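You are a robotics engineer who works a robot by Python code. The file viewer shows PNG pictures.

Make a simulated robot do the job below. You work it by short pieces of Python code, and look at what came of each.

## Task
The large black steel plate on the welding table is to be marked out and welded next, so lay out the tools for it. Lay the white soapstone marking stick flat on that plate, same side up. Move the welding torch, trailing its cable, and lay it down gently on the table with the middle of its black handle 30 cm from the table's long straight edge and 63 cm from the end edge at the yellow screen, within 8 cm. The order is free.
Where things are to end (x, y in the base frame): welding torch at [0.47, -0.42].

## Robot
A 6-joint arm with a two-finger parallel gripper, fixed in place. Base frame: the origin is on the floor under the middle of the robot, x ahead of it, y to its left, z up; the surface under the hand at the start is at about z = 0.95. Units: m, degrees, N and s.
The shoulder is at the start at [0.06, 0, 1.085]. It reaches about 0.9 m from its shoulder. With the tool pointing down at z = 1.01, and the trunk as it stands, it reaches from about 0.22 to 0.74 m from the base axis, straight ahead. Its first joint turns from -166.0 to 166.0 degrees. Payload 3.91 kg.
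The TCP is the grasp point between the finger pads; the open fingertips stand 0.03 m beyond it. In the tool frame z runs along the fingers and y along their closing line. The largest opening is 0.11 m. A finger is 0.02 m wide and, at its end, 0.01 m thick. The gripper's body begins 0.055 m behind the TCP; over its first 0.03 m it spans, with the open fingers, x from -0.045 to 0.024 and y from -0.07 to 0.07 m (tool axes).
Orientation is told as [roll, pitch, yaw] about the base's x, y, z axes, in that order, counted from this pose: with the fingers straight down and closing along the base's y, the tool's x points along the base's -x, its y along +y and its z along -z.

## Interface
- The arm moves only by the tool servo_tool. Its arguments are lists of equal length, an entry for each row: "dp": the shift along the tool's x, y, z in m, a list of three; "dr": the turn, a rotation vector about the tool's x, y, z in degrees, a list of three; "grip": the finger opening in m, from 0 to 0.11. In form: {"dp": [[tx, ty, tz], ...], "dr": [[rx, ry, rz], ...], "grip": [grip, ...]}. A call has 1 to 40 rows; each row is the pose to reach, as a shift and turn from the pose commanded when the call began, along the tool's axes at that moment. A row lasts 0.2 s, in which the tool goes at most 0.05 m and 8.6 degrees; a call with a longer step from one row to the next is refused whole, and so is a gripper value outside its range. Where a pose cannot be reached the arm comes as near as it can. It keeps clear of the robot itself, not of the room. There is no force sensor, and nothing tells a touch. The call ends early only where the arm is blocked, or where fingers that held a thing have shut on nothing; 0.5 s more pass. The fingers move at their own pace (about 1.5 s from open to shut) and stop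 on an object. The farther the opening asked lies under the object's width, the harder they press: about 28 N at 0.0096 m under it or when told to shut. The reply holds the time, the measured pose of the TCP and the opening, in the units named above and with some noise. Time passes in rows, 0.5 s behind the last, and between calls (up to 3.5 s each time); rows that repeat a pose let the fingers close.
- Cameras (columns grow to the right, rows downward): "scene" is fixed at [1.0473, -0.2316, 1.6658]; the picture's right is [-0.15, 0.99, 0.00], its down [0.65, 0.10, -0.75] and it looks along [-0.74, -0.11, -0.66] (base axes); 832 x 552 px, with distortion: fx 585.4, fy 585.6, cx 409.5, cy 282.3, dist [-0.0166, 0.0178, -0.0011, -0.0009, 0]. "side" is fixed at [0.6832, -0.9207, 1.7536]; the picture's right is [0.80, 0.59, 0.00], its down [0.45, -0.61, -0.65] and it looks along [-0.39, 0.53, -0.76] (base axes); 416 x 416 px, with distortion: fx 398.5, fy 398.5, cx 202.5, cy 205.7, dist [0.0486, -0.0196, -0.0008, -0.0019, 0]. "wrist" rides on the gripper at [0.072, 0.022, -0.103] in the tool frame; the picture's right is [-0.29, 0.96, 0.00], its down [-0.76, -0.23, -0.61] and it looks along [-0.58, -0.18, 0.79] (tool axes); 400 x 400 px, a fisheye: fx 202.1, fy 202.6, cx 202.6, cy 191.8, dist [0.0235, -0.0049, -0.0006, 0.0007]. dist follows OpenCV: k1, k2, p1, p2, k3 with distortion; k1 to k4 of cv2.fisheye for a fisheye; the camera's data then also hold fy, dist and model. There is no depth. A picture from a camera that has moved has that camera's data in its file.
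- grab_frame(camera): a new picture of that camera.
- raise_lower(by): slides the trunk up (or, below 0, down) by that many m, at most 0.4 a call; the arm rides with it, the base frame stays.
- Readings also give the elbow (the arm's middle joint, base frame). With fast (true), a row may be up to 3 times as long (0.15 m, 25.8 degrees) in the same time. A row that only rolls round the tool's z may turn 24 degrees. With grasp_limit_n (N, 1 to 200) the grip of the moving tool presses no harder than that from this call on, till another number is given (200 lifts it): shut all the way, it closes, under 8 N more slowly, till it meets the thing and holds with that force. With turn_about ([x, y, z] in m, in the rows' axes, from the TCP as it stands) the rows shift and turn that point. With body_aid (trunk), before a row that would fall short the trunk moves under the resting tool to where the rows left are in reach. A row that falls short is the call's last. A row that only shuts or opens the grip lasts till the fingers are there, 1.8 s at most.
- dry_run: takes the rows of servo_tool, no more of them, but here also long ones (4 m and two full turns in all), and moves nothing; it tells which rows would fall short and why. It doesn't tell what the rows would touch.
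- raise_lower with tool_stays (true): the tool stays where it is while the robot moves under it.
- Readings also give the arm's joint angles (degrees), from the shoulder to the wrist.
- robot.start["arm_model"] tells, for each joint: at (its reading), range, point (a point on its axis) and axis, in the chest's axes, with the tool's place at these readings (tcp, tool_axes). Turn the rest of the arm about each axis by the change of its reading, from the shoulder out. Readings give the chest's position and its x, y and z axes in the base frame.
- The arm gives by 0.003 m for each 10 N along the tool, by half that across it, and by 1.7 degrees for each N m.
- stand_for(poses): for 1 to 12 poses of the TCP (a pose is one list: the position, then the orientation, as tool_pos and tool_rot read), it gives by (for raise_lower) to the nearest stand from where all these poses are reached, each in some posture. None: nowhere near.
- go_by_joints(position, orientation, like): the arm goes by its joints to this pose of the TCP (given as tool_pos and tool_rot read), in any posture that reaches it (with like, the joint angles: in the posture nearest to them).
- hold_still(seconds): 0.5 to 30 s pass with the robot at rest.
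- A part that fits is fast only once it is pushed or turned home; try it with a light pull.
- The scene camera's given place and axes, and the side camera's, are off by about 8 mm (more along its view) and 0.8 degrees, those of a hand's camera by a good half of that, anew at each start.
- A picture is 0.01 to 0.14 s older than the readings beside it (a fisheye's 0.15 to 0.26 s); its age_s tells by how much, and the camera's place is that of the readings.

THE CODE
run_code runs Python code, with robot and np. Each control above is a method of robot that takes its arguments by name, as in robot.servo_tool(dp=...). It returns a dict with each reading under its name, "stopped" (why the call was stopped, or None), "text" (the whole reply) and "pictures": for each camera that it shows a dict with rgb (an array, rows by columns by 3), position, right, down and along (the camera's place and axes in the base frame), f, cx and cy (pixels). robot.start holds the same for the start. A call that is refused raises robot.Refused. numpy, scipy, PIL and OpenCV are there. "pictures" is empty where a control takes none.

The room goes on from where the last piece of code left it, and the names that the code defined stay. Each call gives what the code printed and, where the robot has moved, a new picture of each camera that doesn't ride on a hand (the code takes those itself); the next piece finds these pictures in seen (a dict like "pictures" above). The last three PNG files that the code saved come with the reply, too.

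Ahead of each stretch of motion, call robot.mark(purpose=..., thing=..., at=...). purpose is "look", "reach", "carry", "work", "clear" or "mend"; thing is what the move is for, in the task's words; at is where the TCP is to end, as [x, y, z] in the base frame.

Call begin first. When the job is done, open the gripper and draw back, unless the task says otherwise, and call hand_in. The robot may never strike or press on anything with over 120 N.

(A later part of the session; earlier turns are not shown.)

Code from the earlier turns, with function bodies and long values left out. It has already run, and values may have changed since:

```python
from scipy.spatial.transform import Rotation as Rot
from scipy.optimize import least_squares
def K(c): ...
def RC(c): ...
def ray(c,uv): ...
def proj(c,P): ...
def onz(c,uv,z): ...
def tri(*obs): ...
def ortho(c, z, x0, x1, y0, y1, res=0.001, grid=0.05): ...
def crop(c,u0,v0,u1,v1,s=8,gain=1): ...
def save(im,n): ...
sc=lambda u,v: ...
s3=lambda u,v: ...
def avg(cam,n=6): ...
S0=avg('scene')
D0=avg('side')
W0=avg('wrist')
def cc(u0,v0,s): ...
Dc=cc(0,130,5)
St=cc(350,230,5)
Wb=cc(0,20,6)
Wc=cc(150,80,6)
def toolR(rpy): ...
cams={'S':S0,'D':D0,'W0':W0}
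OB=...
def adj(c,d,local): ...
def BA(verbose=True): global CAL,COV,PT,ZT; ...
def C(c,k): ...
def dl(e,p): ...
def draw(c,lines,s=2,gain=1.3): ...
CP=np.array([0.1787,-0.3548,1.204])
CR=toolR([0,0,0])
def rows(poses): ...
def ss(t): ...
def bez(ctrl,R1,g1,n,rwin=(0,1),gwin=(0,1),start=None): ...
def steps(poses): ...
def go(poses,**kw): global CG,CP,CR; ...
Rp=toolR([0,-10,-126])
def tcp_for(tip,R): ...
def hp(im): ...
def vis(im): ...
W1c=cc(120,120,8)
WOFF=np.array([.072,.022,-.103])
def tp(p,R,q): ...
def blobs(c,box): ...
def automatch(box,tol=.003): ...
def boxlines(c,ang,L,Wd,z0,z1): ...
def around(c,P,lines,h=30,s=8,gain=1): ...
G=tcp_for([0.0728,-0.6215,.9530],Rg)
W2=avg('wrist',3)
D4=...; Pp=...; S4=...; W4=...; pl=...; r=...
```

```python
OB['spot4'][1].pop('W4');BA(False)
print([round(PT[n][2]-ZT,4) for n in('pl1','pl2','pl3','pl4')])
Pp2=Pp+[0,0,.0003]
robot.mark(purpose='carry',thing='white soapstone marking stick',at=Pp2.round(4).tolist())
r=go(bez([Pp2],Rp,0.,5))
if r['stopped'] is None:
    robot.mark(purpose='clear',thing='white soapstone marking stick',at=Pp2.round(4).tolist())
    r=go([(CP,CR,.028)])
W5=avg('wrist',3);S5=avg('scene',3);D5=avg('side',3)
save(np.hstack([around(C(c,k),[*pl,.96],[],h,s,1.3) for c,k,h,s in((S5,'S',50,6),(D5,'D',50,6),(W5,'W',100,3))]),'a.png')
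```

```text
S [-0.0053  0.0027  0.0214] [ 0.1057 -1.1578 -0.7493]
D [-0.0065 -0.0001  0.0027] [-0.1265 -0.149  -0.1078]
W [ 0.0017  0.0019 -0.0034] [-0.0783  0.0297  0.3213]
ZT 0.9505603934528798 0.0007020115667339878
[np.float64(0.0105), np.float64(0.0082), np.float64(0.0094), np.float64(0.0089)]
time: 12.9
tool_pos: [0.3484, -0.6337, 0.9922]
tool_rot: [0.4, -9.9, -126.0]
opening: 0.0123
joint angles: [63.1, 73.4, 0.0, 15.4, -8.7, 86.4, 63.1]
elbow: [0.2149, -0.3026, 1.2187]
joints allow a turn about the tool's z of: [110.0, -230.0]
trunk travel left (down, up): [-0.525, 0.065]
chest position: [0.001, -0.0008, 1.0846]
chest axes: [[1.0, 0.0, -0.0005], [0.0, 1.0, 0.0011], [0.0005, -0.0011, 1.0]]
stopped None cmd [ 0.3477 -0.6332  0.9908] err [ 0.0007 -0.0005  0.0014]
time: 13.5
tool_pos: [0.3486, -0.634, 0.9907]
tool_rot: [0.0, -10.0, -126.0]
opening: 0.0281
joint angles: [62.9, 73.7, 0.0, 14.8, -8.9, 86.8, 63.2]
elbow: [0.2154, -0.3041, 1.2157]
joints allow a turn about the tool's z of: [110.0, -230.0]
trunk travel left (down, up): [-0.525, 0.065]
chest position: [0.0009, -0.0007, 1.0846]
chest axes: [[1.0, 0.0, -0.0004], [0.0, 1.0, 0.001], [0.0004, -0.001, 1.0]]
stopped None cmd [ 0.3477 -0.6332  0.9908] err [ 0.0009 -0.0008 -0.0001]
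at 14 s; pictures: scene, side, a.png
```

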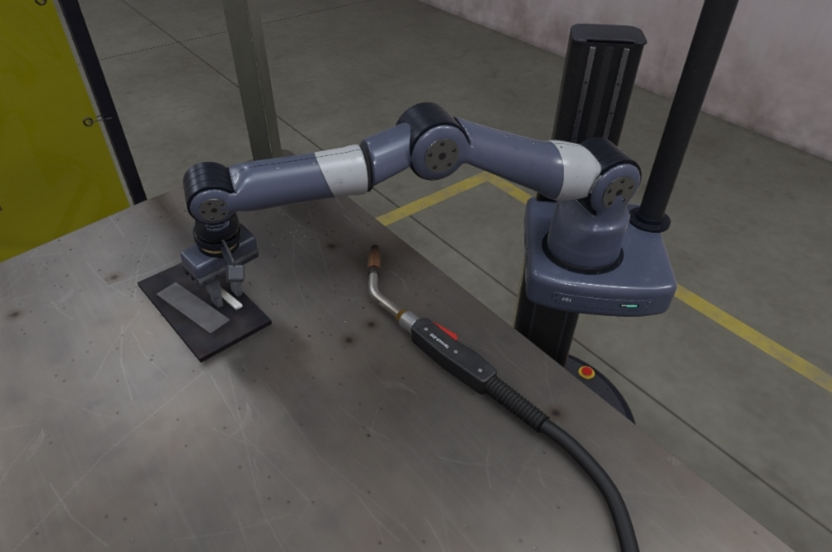

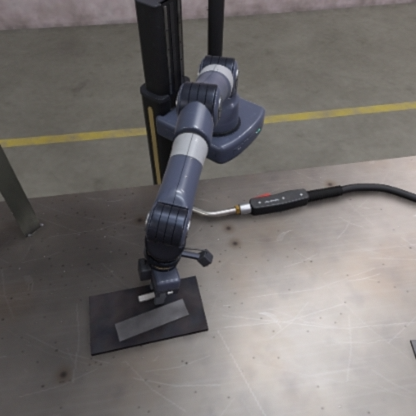

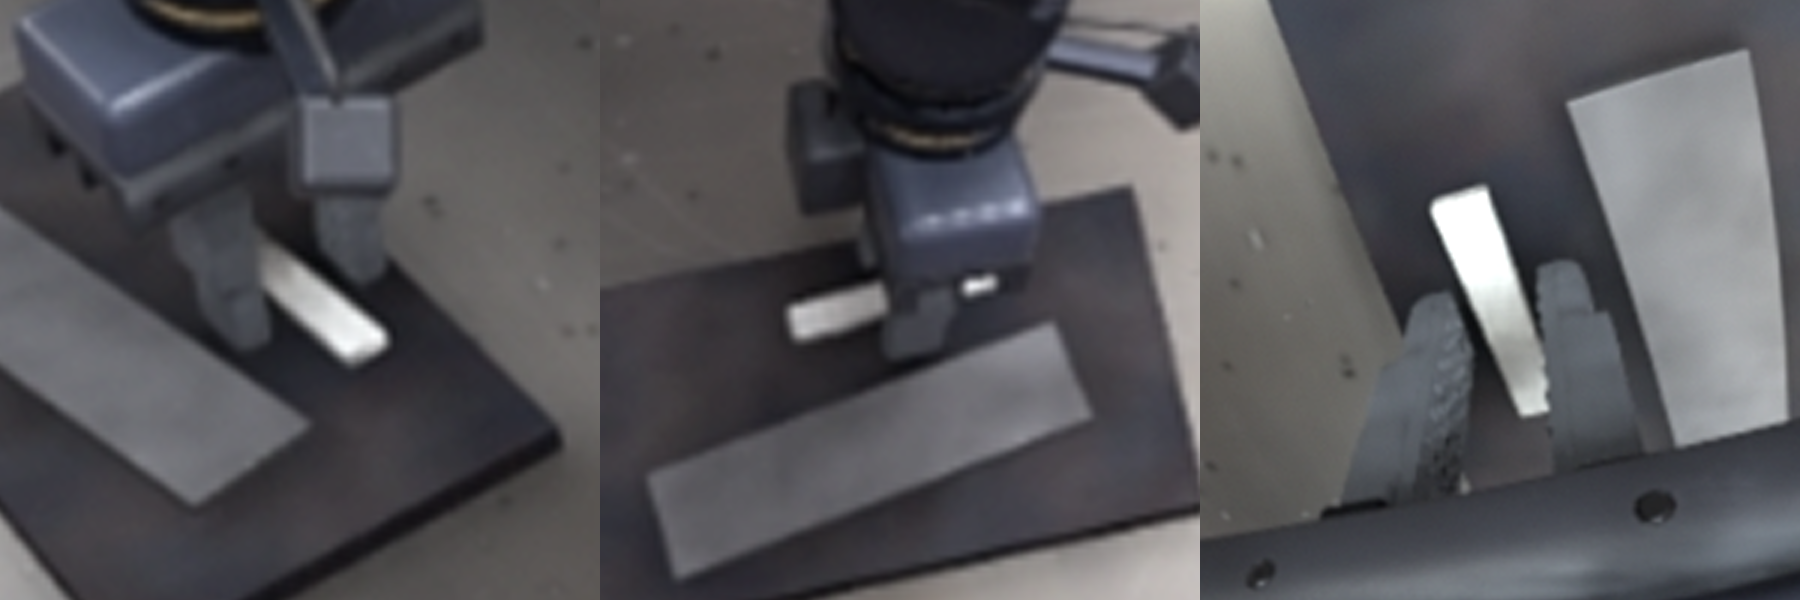

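```python
ax=(PT['screw3']-PT['screw'])[:2];ax/=np.linalg.norm(ax);tang=np.degrees(np.arctan2(ax[1],ax[0]));print(tang)
Rt=toolR([0,0,tang-180])
GT=np.array([.4465,-.2255,.9850])
path=bez([CP+[.006,.010,.055],CP+[.01,.04,.07],GT+[-.02,-.07,.085],GT+[0,0,.055]],Rt,.075,17,rwin=(.12,.9),gwin=(.25,.7))
print(steps(path),np.array([p for p,_,_ in path]))
dr=robot.dry_run(**rows(path))['text'];print(dr)
if 'every row' in dr and steps(path)[0]<.05:
    robot.mark(purpose='reach',thing='welding torch',at=GT.round(4).tolist())
    r=go(path)
    W6=avg('wrist',4);S6=avg('scene',4);D6=avg('side',4)
    save(crop(W6,0,0,400,400,3,1.2),'a.png')
    save(np.hstack([ortho(C(c,k),.984,.33,.53,-.34,-.14,.0004,.05) for c,k in((S6,'S'),(D6,'D'),(W6,'W'))]),'b.png')
```

```text
50.39820120781531
(np.float64(0.054732623161860554), np.float64(1.1991164210452767)) [[ 0.3479 -0.6328  0.993 ]
 [ 0.3486 -0.6315  0.9989]
 [ 0.3497 -0.6286  1.0074]
 [ 0.3515 -0.6228  1.0173]
 [ 0.3542 -0.6121  1.0274]
 [ 0.3586 -0.5938  1.0369]
 [ 0.365  -0.5661  1.045 ]
 [ 0.3737 -0.5282  1.0513]
 [ 0.3844 -0.4815  1.0556]
 [ 0.3966 -0.4291  1.0577]
 [ 0.4091 -0.3758  1.0578]
 [ 0.4208 -0.3268  1.0559]
 [ 0.4307 -0.2863  1.0525]
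 [ 0.4382 -0.2568  1.0484]
 [ 0.443  -0.2381  1.0443]
 [ 0.4457 -0.2284  1.0412]
 [ 0.4465 -0.2255  1.04  ]]
every row is in reach
at 14 s; pictures: scene, side
```

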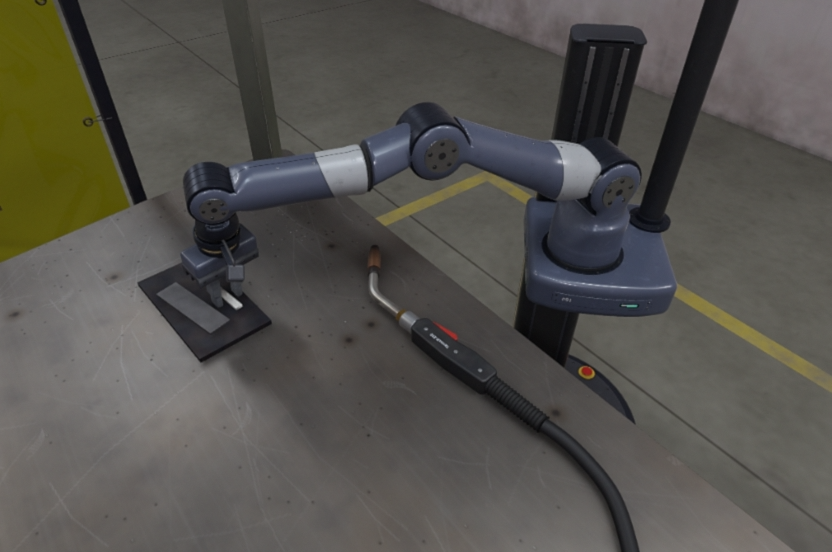

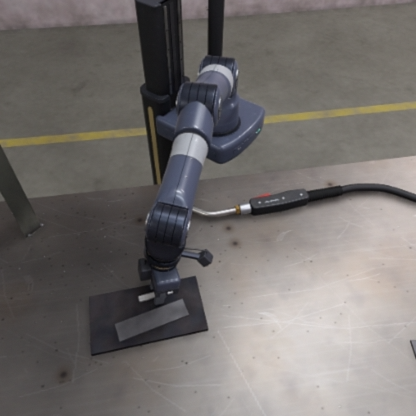

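```python
path=bez([CP+[.006,.010,.055],CP+[.01,.04,.07],GT+[-.02,-.07,.085],GT+[0,0,.055]],Rt,.075,20,rwin=(.2,.9),gwin=(.25,.7))
print(steps(path))
robot.mark(purpose='reach',thing='welding torch',at=GT.round(4).tolist())
r=go(path)
W6=avg('wrist',4);S6=avg('scene',4);D6=avg('side',4)
save(crop(W6,0,0,400,400,3,1.2),'a.png')
save(np.hstack([ortho(C(c,k),.984,.33,.53,-.34,-.14,.0004,.05) for c,k in((S6,'S'),(D6,'D'),(W6,'W'))]),'b.png')
```

```text
(np.float64(0.04645797531834912), np.float64(1.1308959374684675))
time: 18.6
tool_pos: [0.4458, -0.2259, 1.0398]
tool_rot: [-0.2, -0.3, -129.4]
opening: 0.0746
joint angles: [30.2, 29.9, 0.0, 85.3, -0.3, 64.9, 99.3]
elbow: [0.1909, -0.0797, 1.415]
joints allow a turn about the tool's z of: [70.0, -270.0]
trunk travel left (down, up): [-0.525, 0.065]
chest position: [0.0003, 0.0, 1.0839]
chest axes: [[1.0, 0.0, -0.0006], [0.0, 1.0, 0.0001], [0.0006, -0.0001, 1.0]]
stopped None cmd [ 0.4465 -0.2255  1.04  ] err [-0.0007 -0.0004 -0.0002]
at 19 s; pictures: scene, side, a.png, b.png
```

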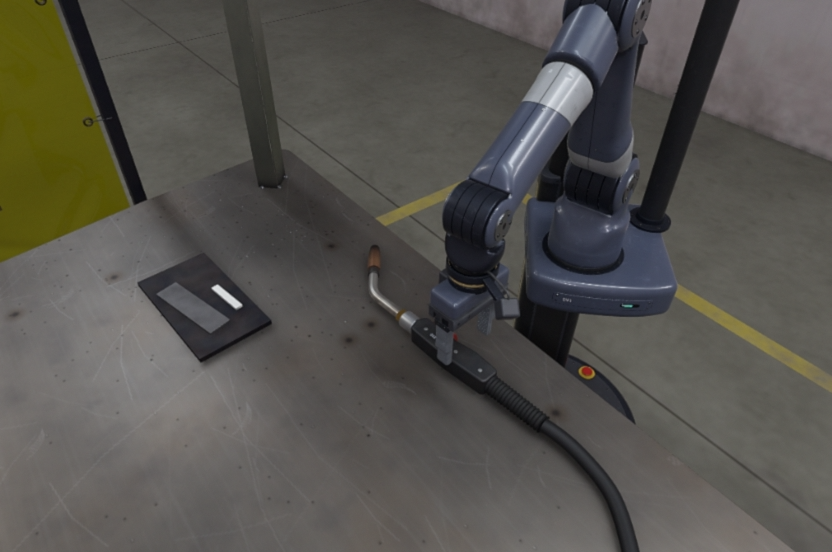

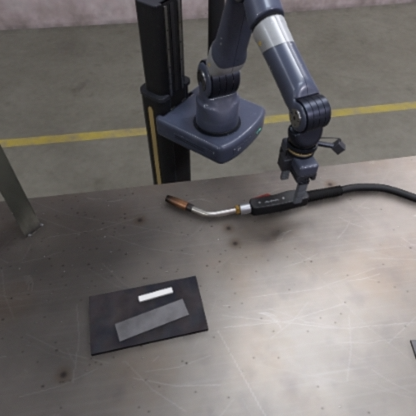

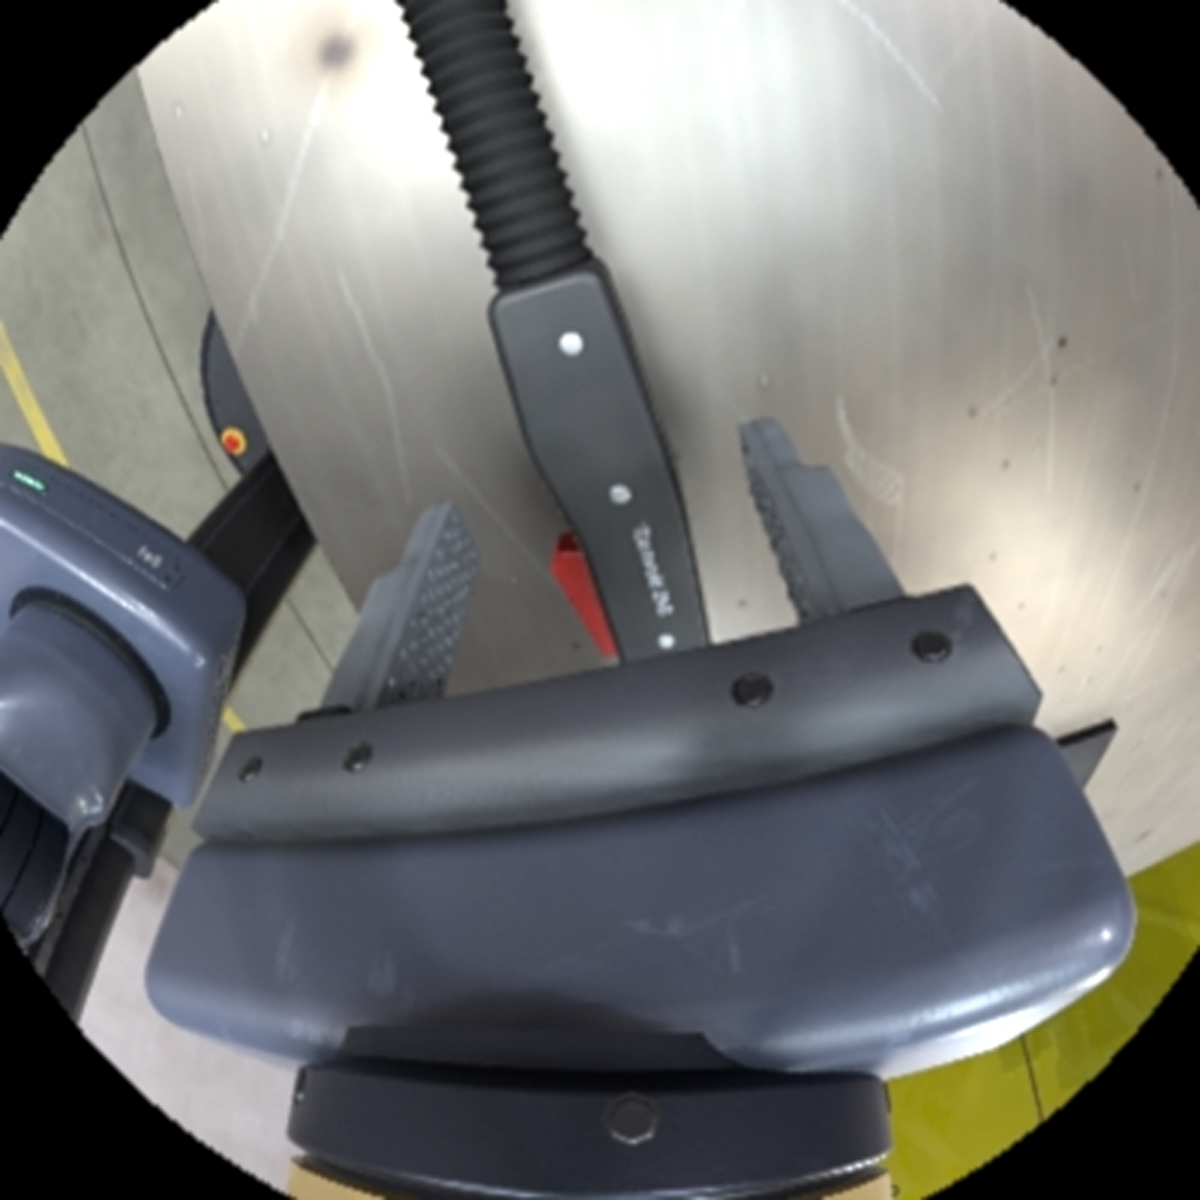

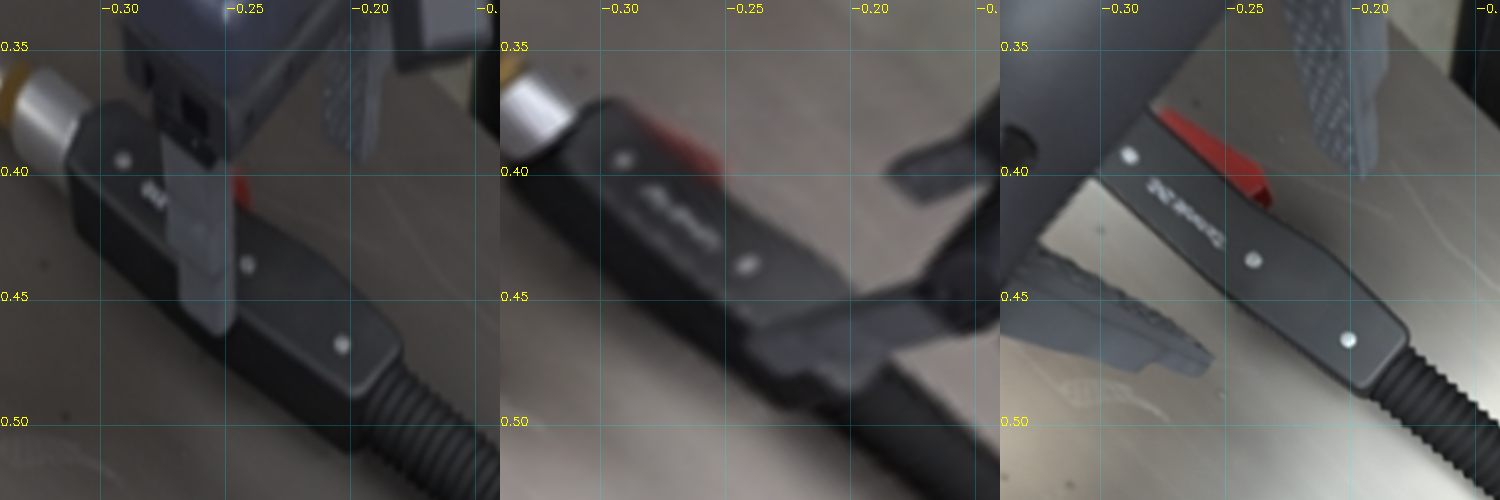

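```python
S=C(S6,'S')
e1=onz(S,[sc(600,318),sc(1586,1103)],ZT)[:,:2];e2=onz(S,[sc(503,321),sc(0,524)],ZT)[:,:2]
print(dl(e1,[.47,-.42]),dl(e2,[.47,-.42]))
GT=np.array([.4455,-.2237,.9850])
robot.mark(purpose='reach',thing='welding torch',at=GT.round(4).tolist())
r=go(bez([GT+[0,0,.03],GT],Rt,.075,6)+[(GT,Rt,0.)],grasp_limit_n=200)
W7=avg('wrist',3);S7=avg('scene',3);D7=avg('side',3)
save(crop(W7,0,0,400,400,3,1.2),'a.png')
```

```text
0.2805100113191571 0.6400981637258996
time: 21.3
tool_pos: [0.4455, -0.2253, 0.9854]
tool_rot: [-0.1, 0.0, -129.4]
opening: 0.0412
joint angles: [30.3, 34.7, 0.0, 88.8, 0.0, 56.6, 99.2]
elbow: [0.2169, -0.0934, 1.3987]
joints allow a turn about the tool's z of: [70.0, -270.0]
trunk travel left (down, up): [-0.525, 0.065]
chest position: [0.0003, 0.0, 1.0838]
chest axes: [[1.0, 0.0, -0.0005], [0.0, 1.0, 0.0001], [0.0005, -0.0001, 1.0]]
stopped None cmd [ 0.4455 -0.2237  0.985 ] err [ 0.     -0.0016  0.0004]
at 21 s; pictures: scene, side, a.png
```

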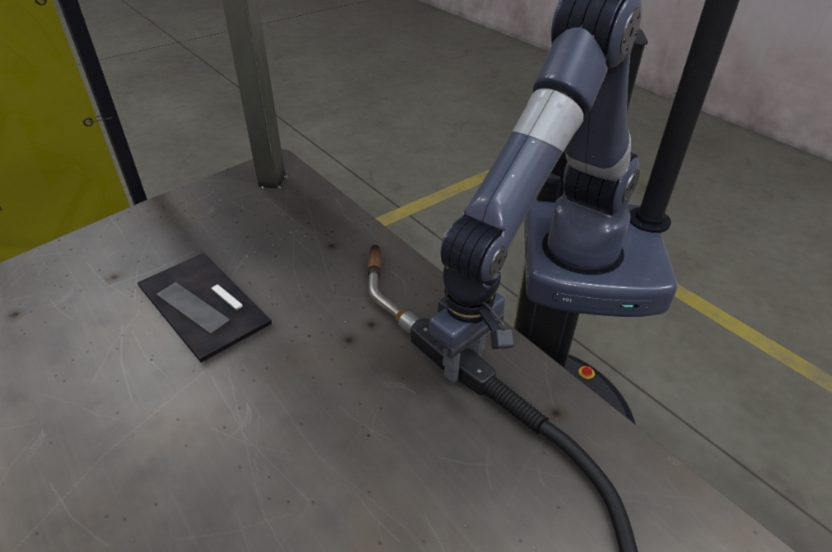

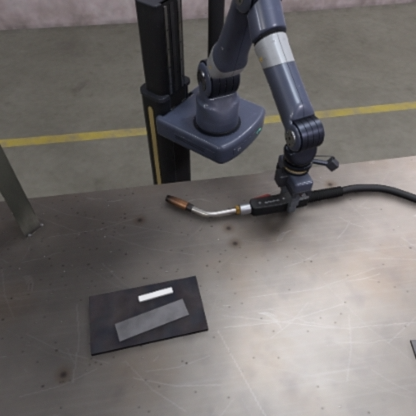

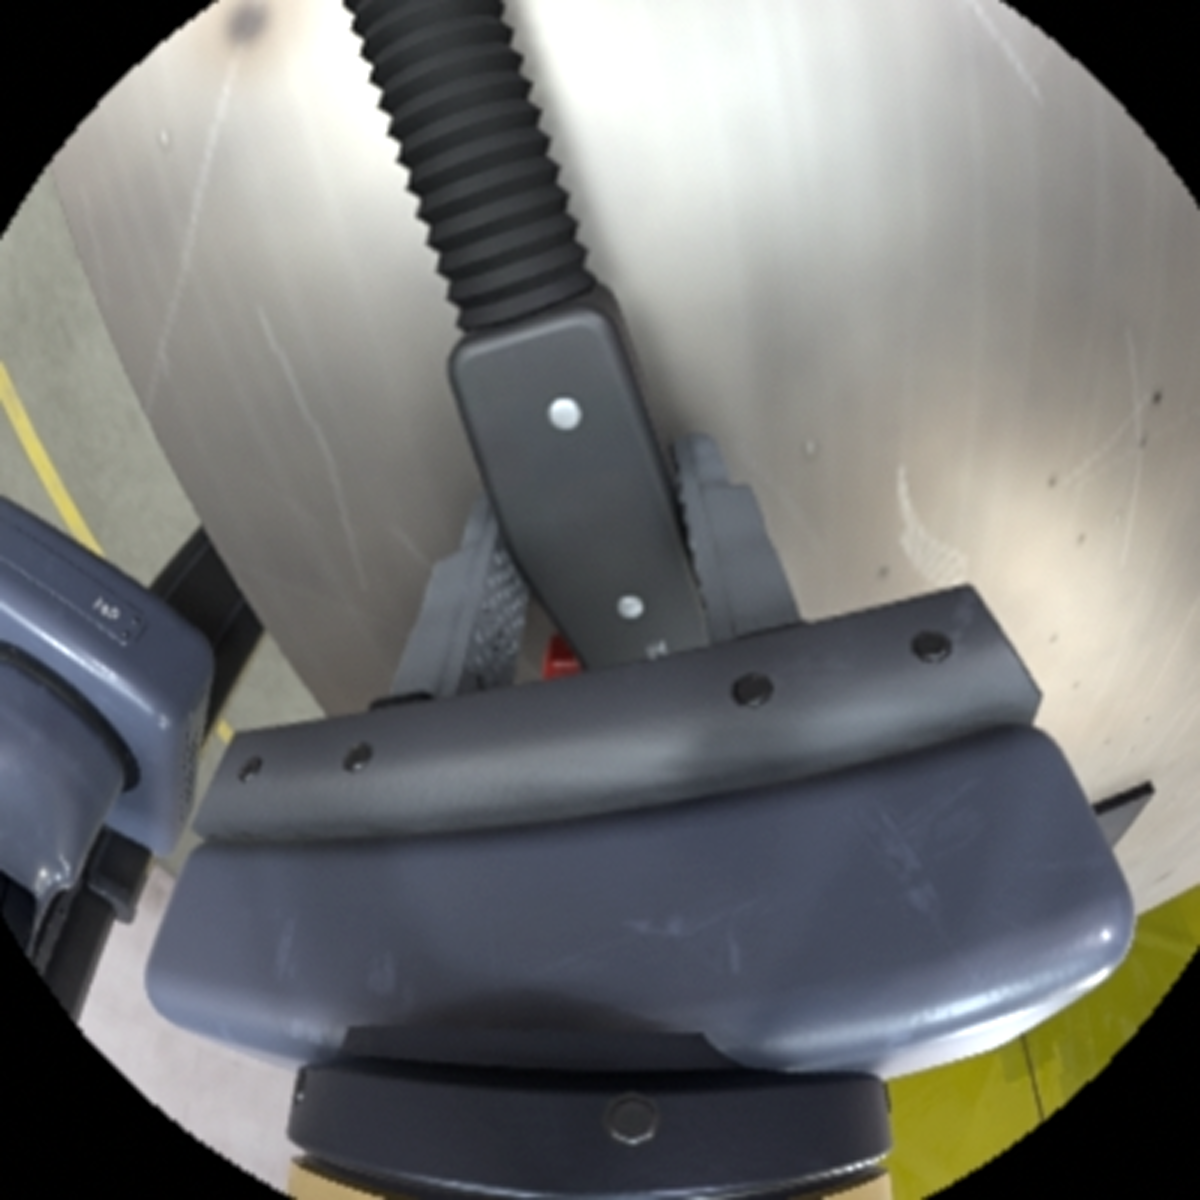

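```python
th=33.
Rf=toolR([0,0,th-180])
M0=np.array([.4295,-.246,.985])
F=np.array([.474,-.425,.985])+Rf@Rt.T@(GT-M0);print(F)
path=bez([GT+[0,0,.045],(GT+F)/2+[0,0,.05],F+[0,.003,.045],F+[0,0,.022]],Rf,0.,18,rwin=(.12,.8))
print(steps(path));dr=robot.dry_run(**rows(path))['text'];print(dr)
if 'every row' in dr:
    robot.mark(purpose='carry',thing='welding torch',at=F.round(4).tolist())
    r=go(path)
    W8=avg('wrist',3);S8=avg('scene',3);D8=avg('side',3)
    save(np.hstack([crop(W7,0,0,400,400,2,1.2),crop(W8,0,0,400,400,2,1.2)]),'a.png')
    save(crop(S8,120,220,680,552,2.5,1.4),'b.png')
```

```text
[ 0.4959 -0.4085  0.985 ]
(np.float64(0.023458875889003476), np.float64(2.124633437524358))
every row is in reach
time: 26.1
tool_pos: [0.496, -0.409, 1.0067]
tool_rot: [-0.2, 0.0, -147.1]
opening: 0.0409
joint angles: [43.2, 54.1, 0.0, 49.6, 0.1, 76.5, 103.8]
elbow: [0.2642, -0.1887, 1.3219]
joints allow a turn about the tool's z of: [60.0, -270.0]
trunk travel left (down, up): [-0.525, 0.065]
chest position: [0.0017, -0.0018, 1.0849]
chest axes: [[1.0, 0.0, -0.0013], [0.0, 1.0, 0.0008], [0.0013, -0.0008, 1.0]]
stopped None cmd [ 0.4959 -0.4085  1.007 ] err [ 0.0001 -0.0005 -0.0003]
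at 26 s; pictures: scene, side, a.png, b.png
```

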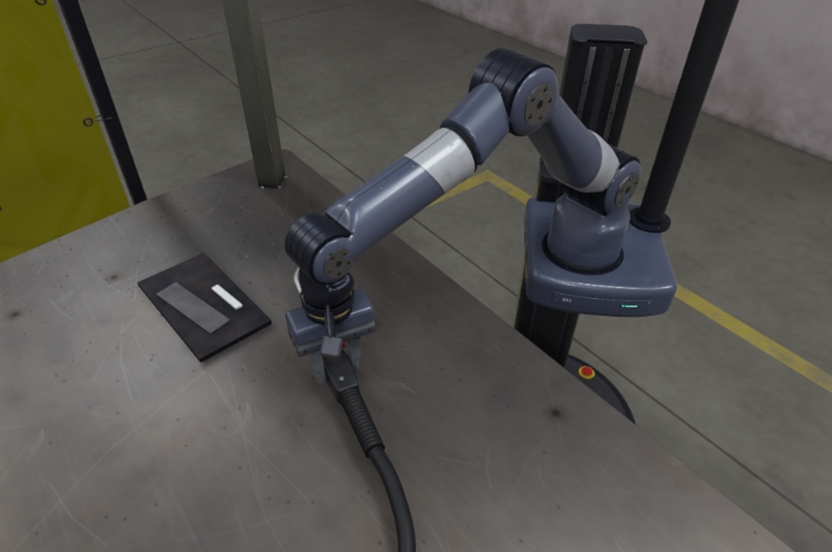

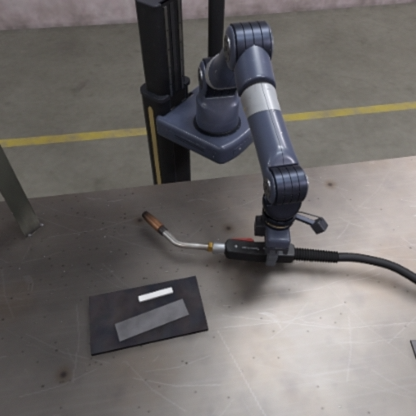

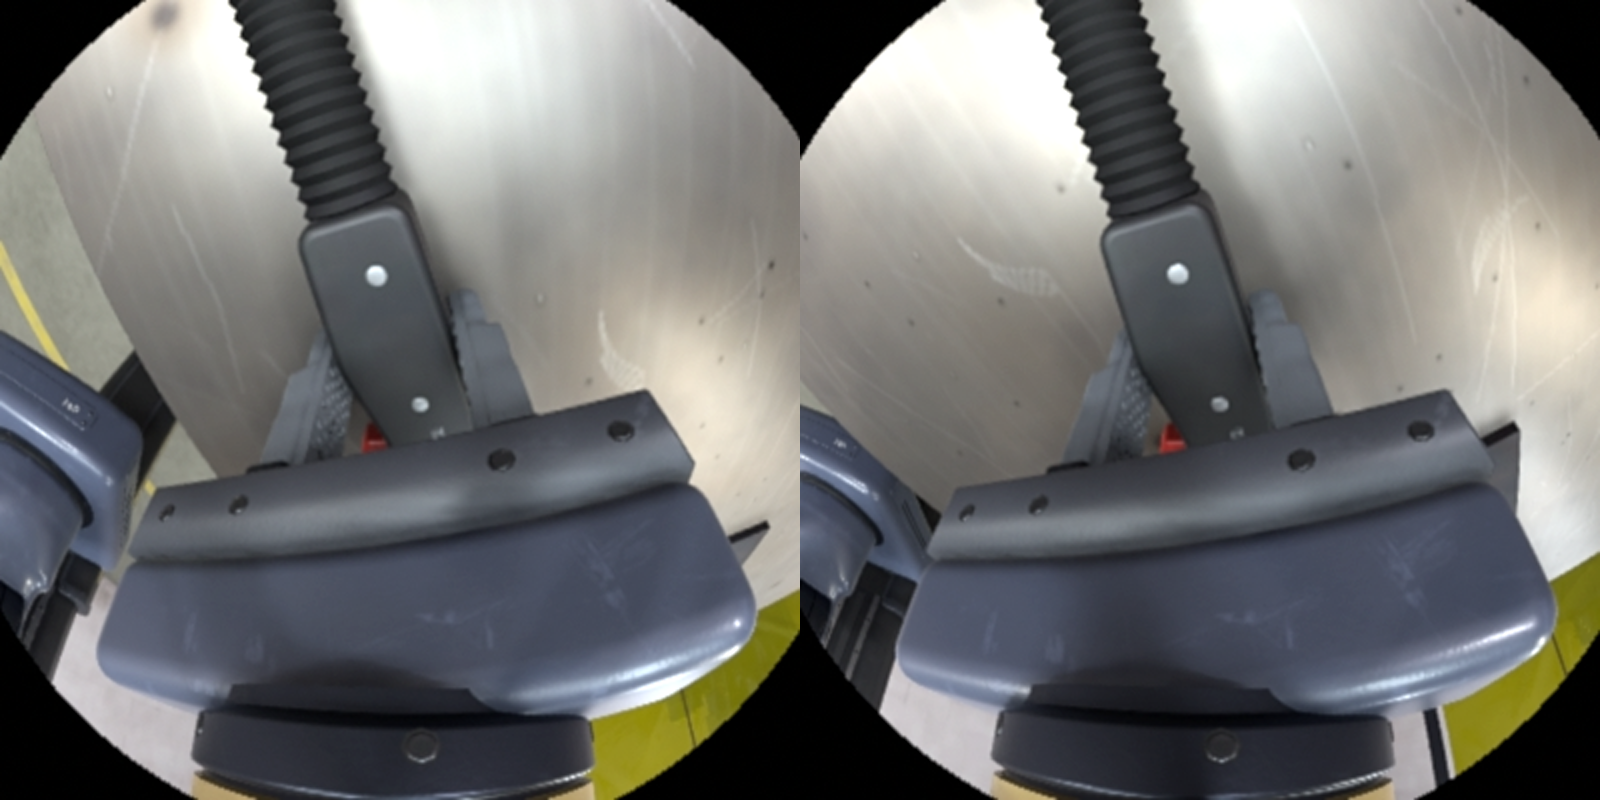

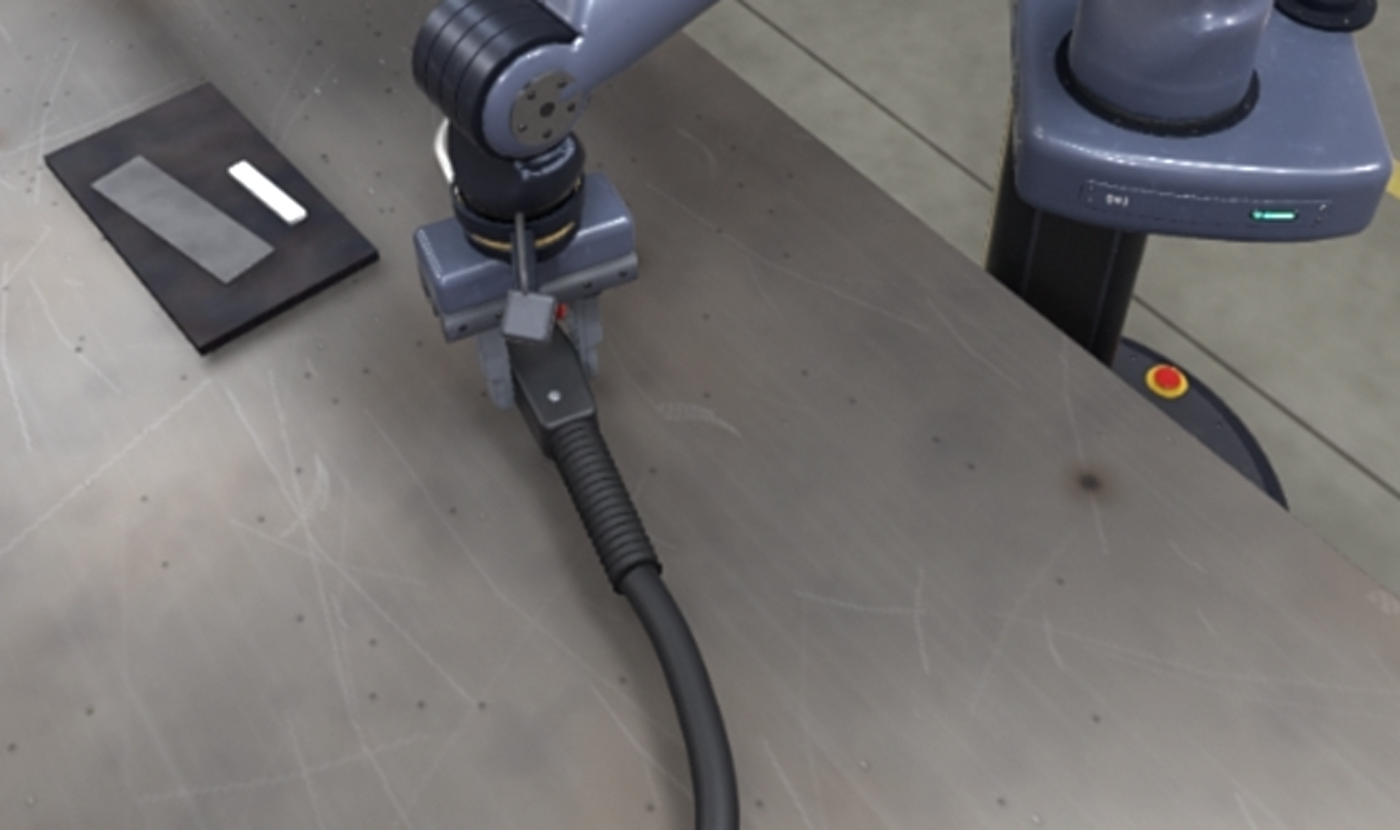

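```python
F2=F-[0,0,.0005]
robot.mark(purpose='carry',thing='welding torch',at=F2.round(4).tolist())
r=go(bez([F2+[0,0,.005],F2],Rf,0.,7))
if r['stopped'] is None:
    robot.mark(purpose='clear',thing='welding torch',at=(F2+[0,0,.14]).round(4).tolist())
    r=go([(CP,CR,.075)])
W9=avg('wrist',3)
save(crop(W9,0,0,400,400,2,1.2),'a.png')
```

```text
time: 27.8
tool_pos: [0.4956, -0.4086, 0.9859]
tool_rot: [0.1, 0.7, -146.9]
opening: 0.0408
joint angles: [43.4, 55.4, 0.0, 51.1, 0.7, 73.2, 103.3]
elbow: [0.2645, -0.1929, 1.3136]
joints allow a turn about the tool's z of: [60.0, -270.0]
trunk travel left (down, up): [-0.525, 0.065]
chest position: [0.0015, -0.0017, 1.085]
chest axes: [[1.0, 0.0, -0.0011], [0.0, 1.0, 0.0007], [0.0011, -0.0007, 1.0]]
stopped None cmd [ 0.4959 -0.4085  0.9845] err [-0.0003 -0.0001  0.0014]
time: 29.4
tool_pos: [0.4972, -0.4093, 0.9848]
tool_rot: [-0.1, 0.2, -146.9]
opening: 0.075
joint angles: [43.2, 55.8, 0.0, 50.7, 0.2, 73.6, 103.6]
elbow: [0.267, -0.1966, 1.3129]
joints allow a turn about the tool's z of: [60.0, -270.0]
trunk travel left (down, up): [-0.525, 0.065]
chest position: [0.0012, -0.0016, 1.085]
chest axes: [[1.0, 0.0, -0.0008], [0.0, 1.0, 0.0006], [0.0008, -0.0006, 1.0]]
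stopped None cmd [ 0.4959 -0.4085  0.9845] err [ 0.0013 -0.0008  0.0003]
at 29 s; pictures: scene, side, a.png
```

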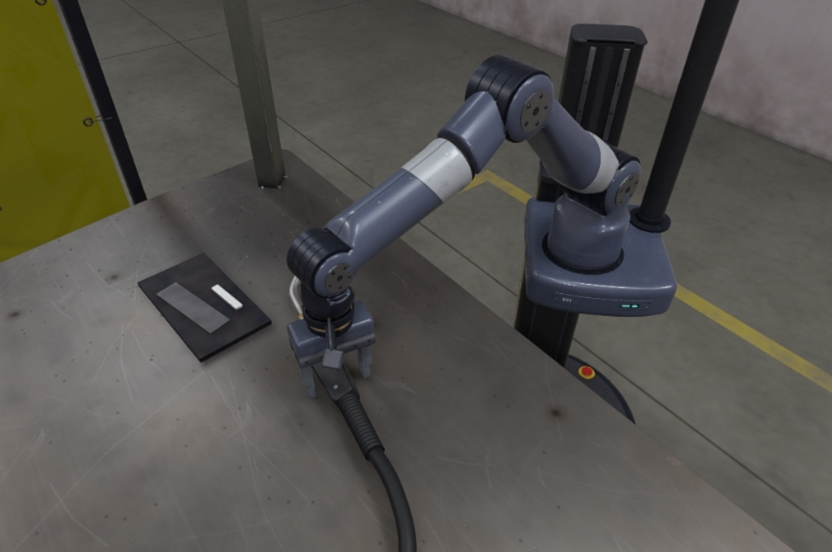

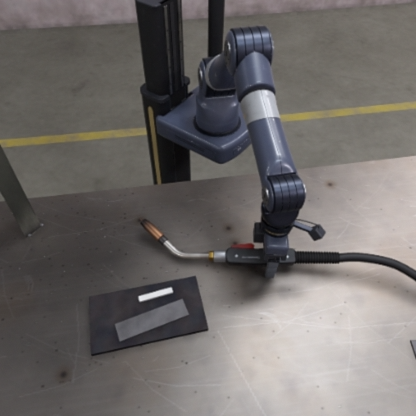

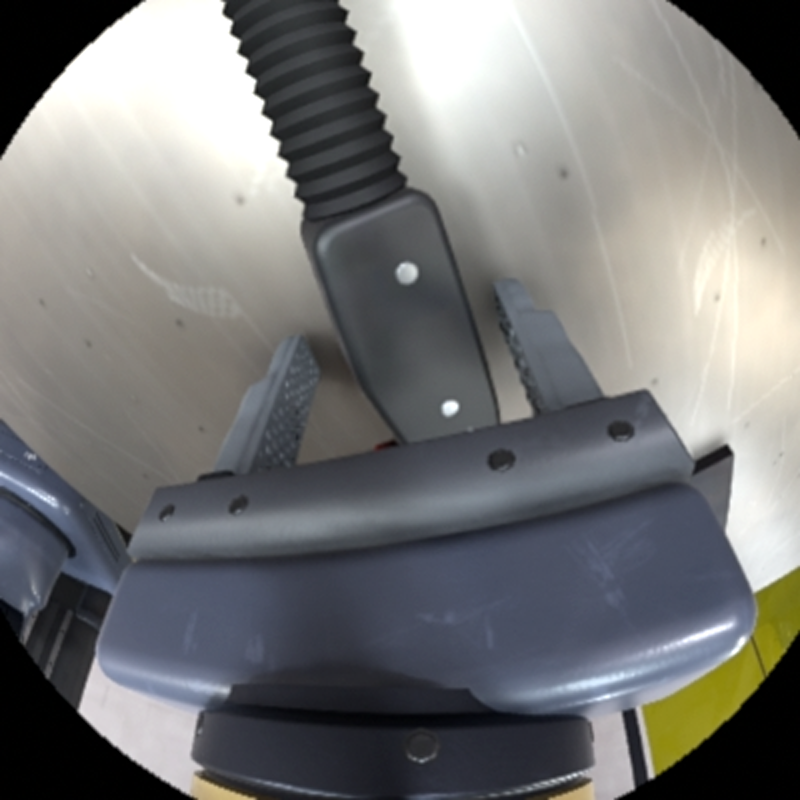

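```python
W10=avg('wrist',5);S10=avg('scene',5);D10=avg('side',5)
save(np.hstack([crop(W7,110,60,310,260,4,1.5),crop(W10,110,60,310,260,4,1.5)]),'a.png')
save(np.vstack([crop(D8,120,190,416,310,5,1.4),crop(D10,120,190,416,310,5,1.4)]),'b.png')
save(np.hstack([crop(S8,270,260,430,552,4,1.6),crop(S10,270,260,430,552,4,1.6)]),'c.png')
print(np.abs(W10['rgb'].astype(int)-W9['rgb']).mean())
```

```text
3.242766666666667
at 29 s; pictures: a.png, b.png, c.png
```

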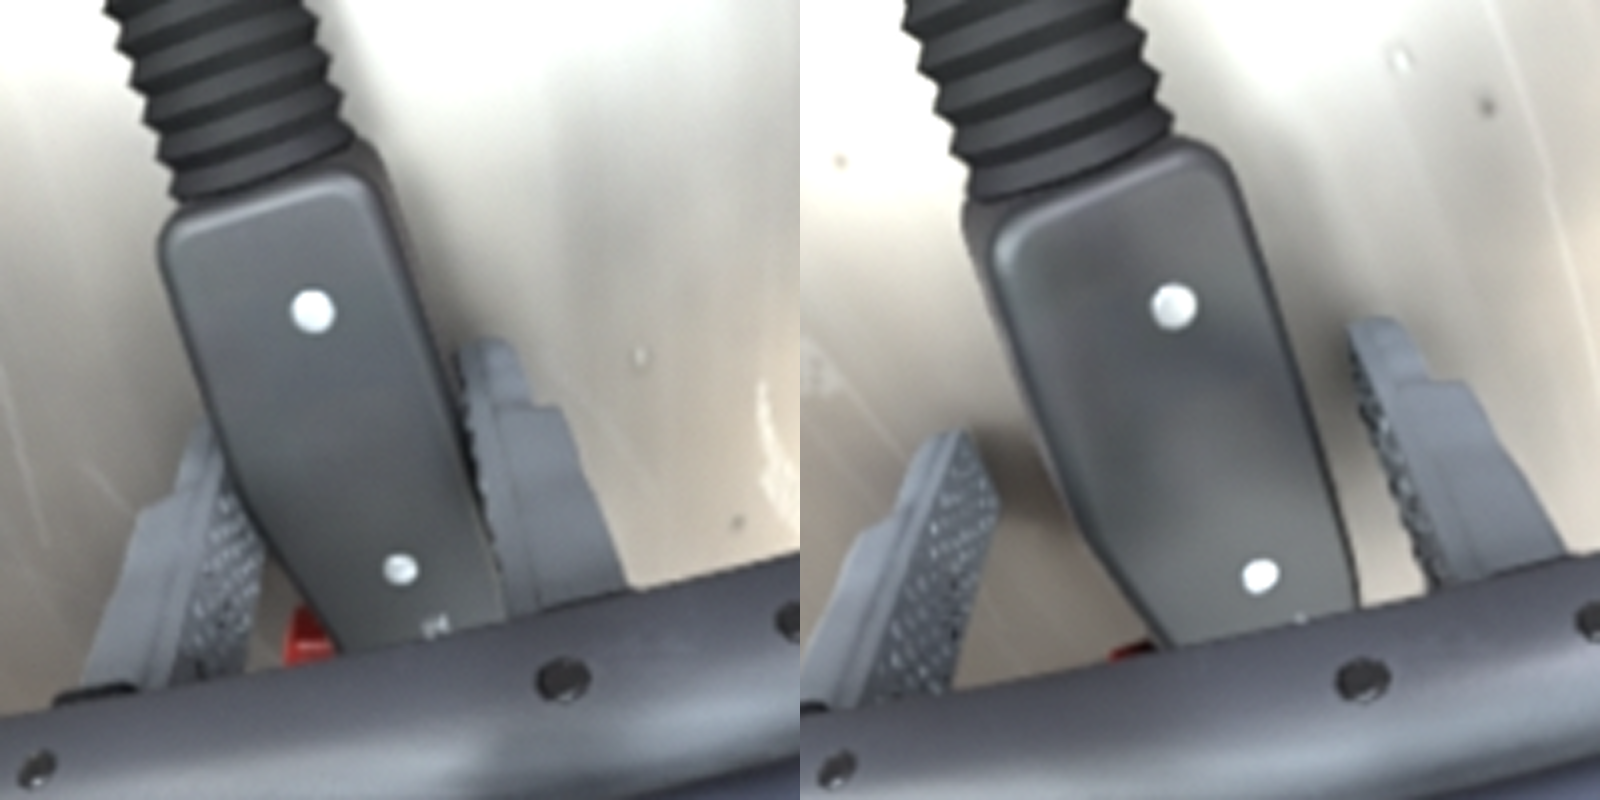

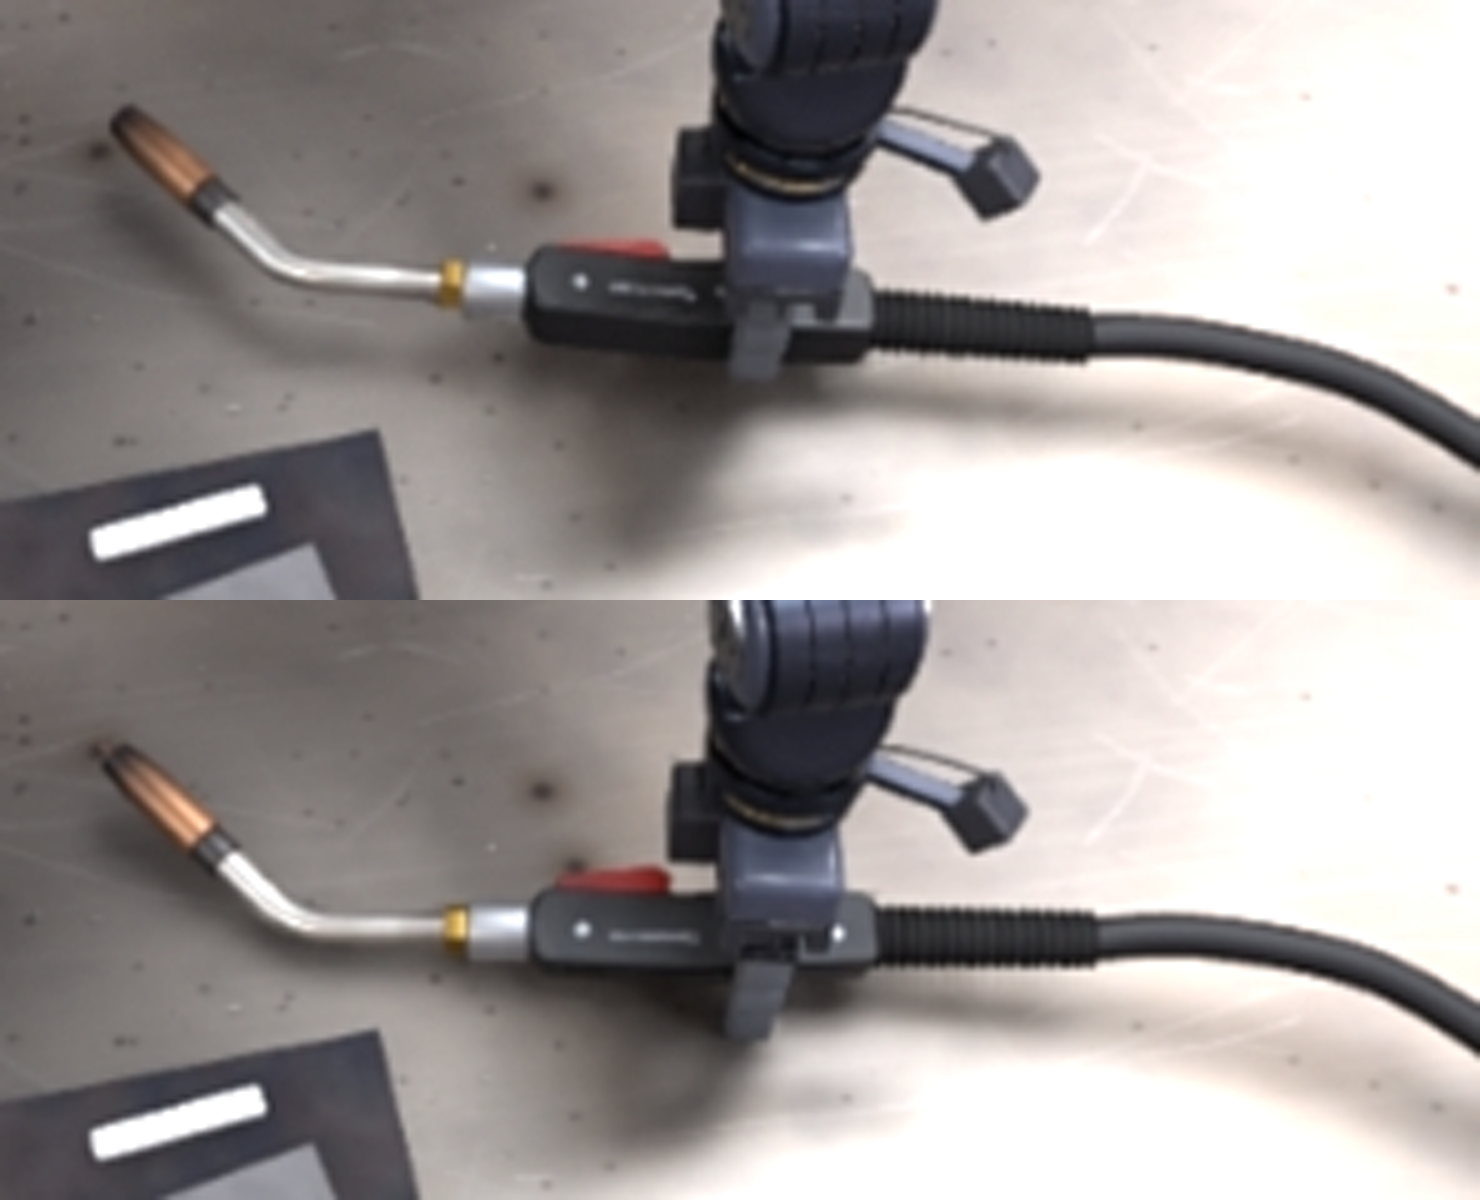

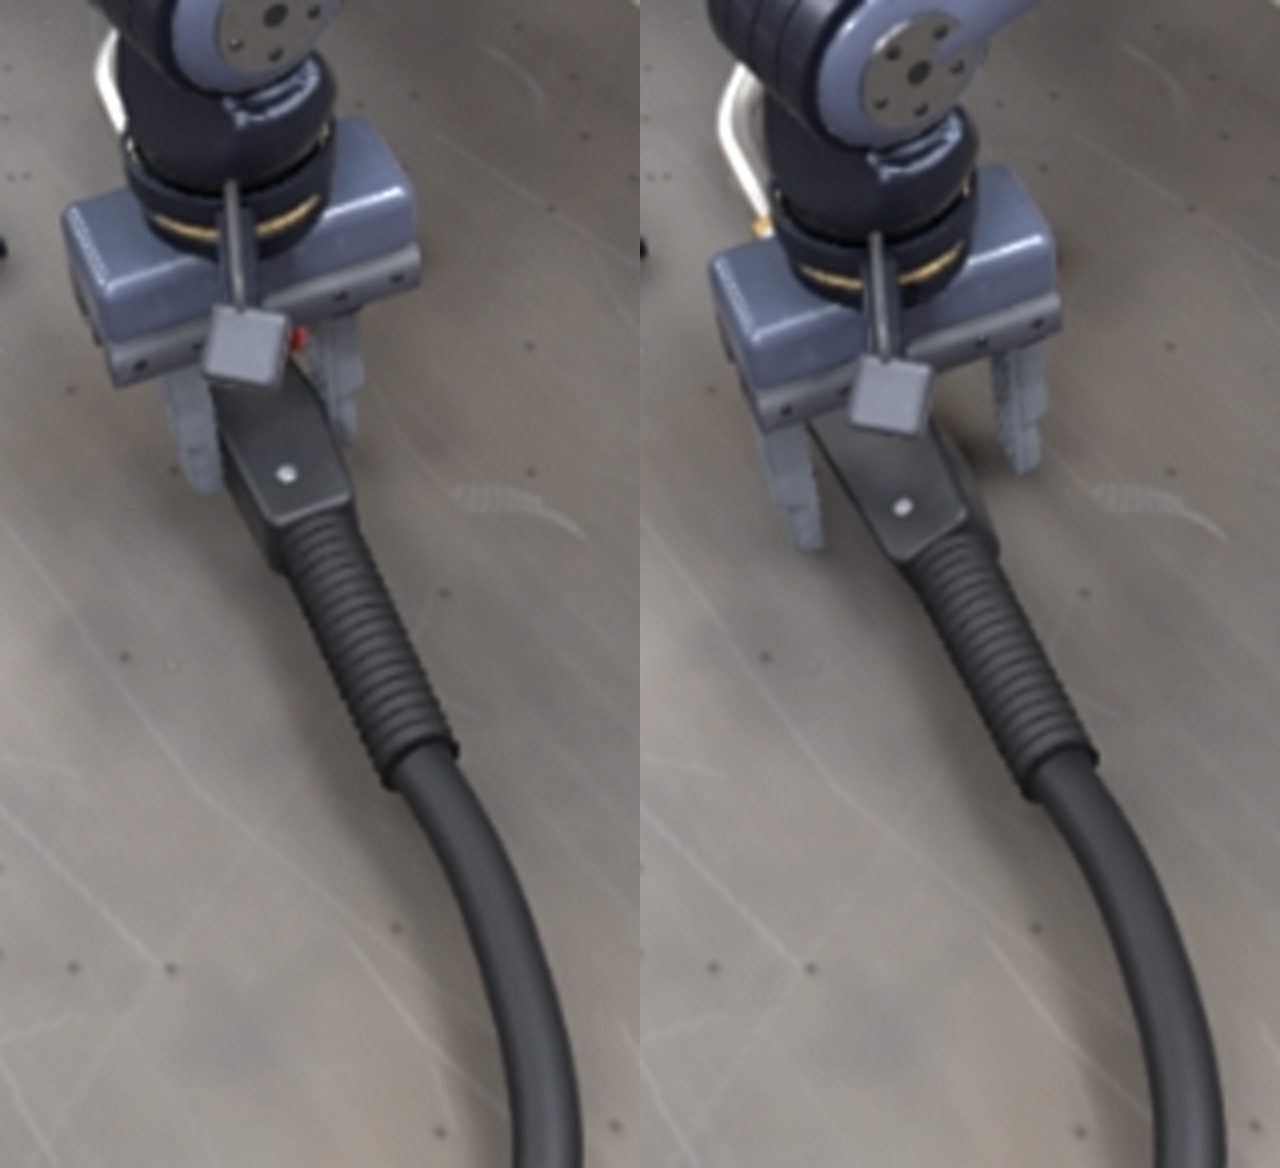

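```python
a7=cc(110,60,4);sS=cc(270,260,4);sD=cc(120,190,5)
Wq=C(W10,'W');Sq=C(S10,'S');Dq=C(D10,'D')
print('screw3',tri((Wq,a7(1174-800,306)),(Sq,sS(903-640,507)),(Dq,sD(838,933-600))))
# torch frame from the start pictures
S=C(S0,'S');D=C(D0,'D');W=C(W0,'W')
noz=tri((S,St(124,84)),(D,Dc(833,340)),(W,Wb(1043,577)));print(noz)
A0=Rot.from_euler('z',tang,degrees=True).as_matrix();O0=np.array([.4305,-.247,.9673])
loc={n:A0.T@(P-O0) for n,P in dict(noz=noz[0],s1=PT['screw'],s2=PT['screw2'],s3=PT['screw3'],
  nut=tri((S,St(252,425)),(D,s3(713,629)),(W,Wc(531,627)))[0],rel=tri((S,St(968,975)),(D,s3(1026,571)))[0]).items()}
print(loc)
obs=[('noz',Dq,sD(112,752-600)),('s1',Dq,sD(582,929-600)),('s3',Dq,sD(838,933-600)),('s3',Sq,sS(263,507)),('nut',Dq,sD(457,933-600)),('rel',Dq,sD(1096,938-600)),('rel',Sq,sS(1062-640,777)),('s3',Wq,a7(374,306)),('s2',Wq,a7(460,576))]
def rs(x): 
    R=Rot.from_euler('xyz',x[3:],degrees=True).as_matrix()
    return np.concatenate([(proj(c,x[:3]+R@loc[n])[0]-uv)*(.25 if c is Wq else 1) for n,c,uv in obs])
so=least_squares(rs,[.474,-.425,.968,10,0,33]);print(so.x,so.fun.round(1))
```

```text
screw3 (array([ 0.533 , -0.4026,  0.9952]), [array([ 3.3, -0.4]), array([0.9, 0.1]), array([-0.1, -0.3])])
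(array([ 0.1825, -0.4092,  0.9701]), [array([-0.1,  0.7]), array([ 0.2, -0.6]), array([-0.8, -0.1])])
{'noz': array([-0.283 ,  0.0877,  0.0028]), 's1': array([-0.0568, -0.0002,  0.0169]), 's2': array([ 0.0079, -0.0007,  0.017 ]), 's3': array([ 0.0574, -0.0002,  0.0165]), 'nut': array([-0.1143,  0.0021,  0.0032]), 'rel': array([ 0.1761, -0.002 ,  0.004 ])}
[ 0.4811 -0.4275  0.9763 26.4018 -3.3387 34.1256] [-0.6  0.2  0.1  0.4 -0.4 -0.4  1.4  0.1  0.2 -0.6  0.4  0.1 -0.5  0.
  0.5  0.1  1.  -0.1]
at 29 s; pictures: none, as the robot has not moved
```

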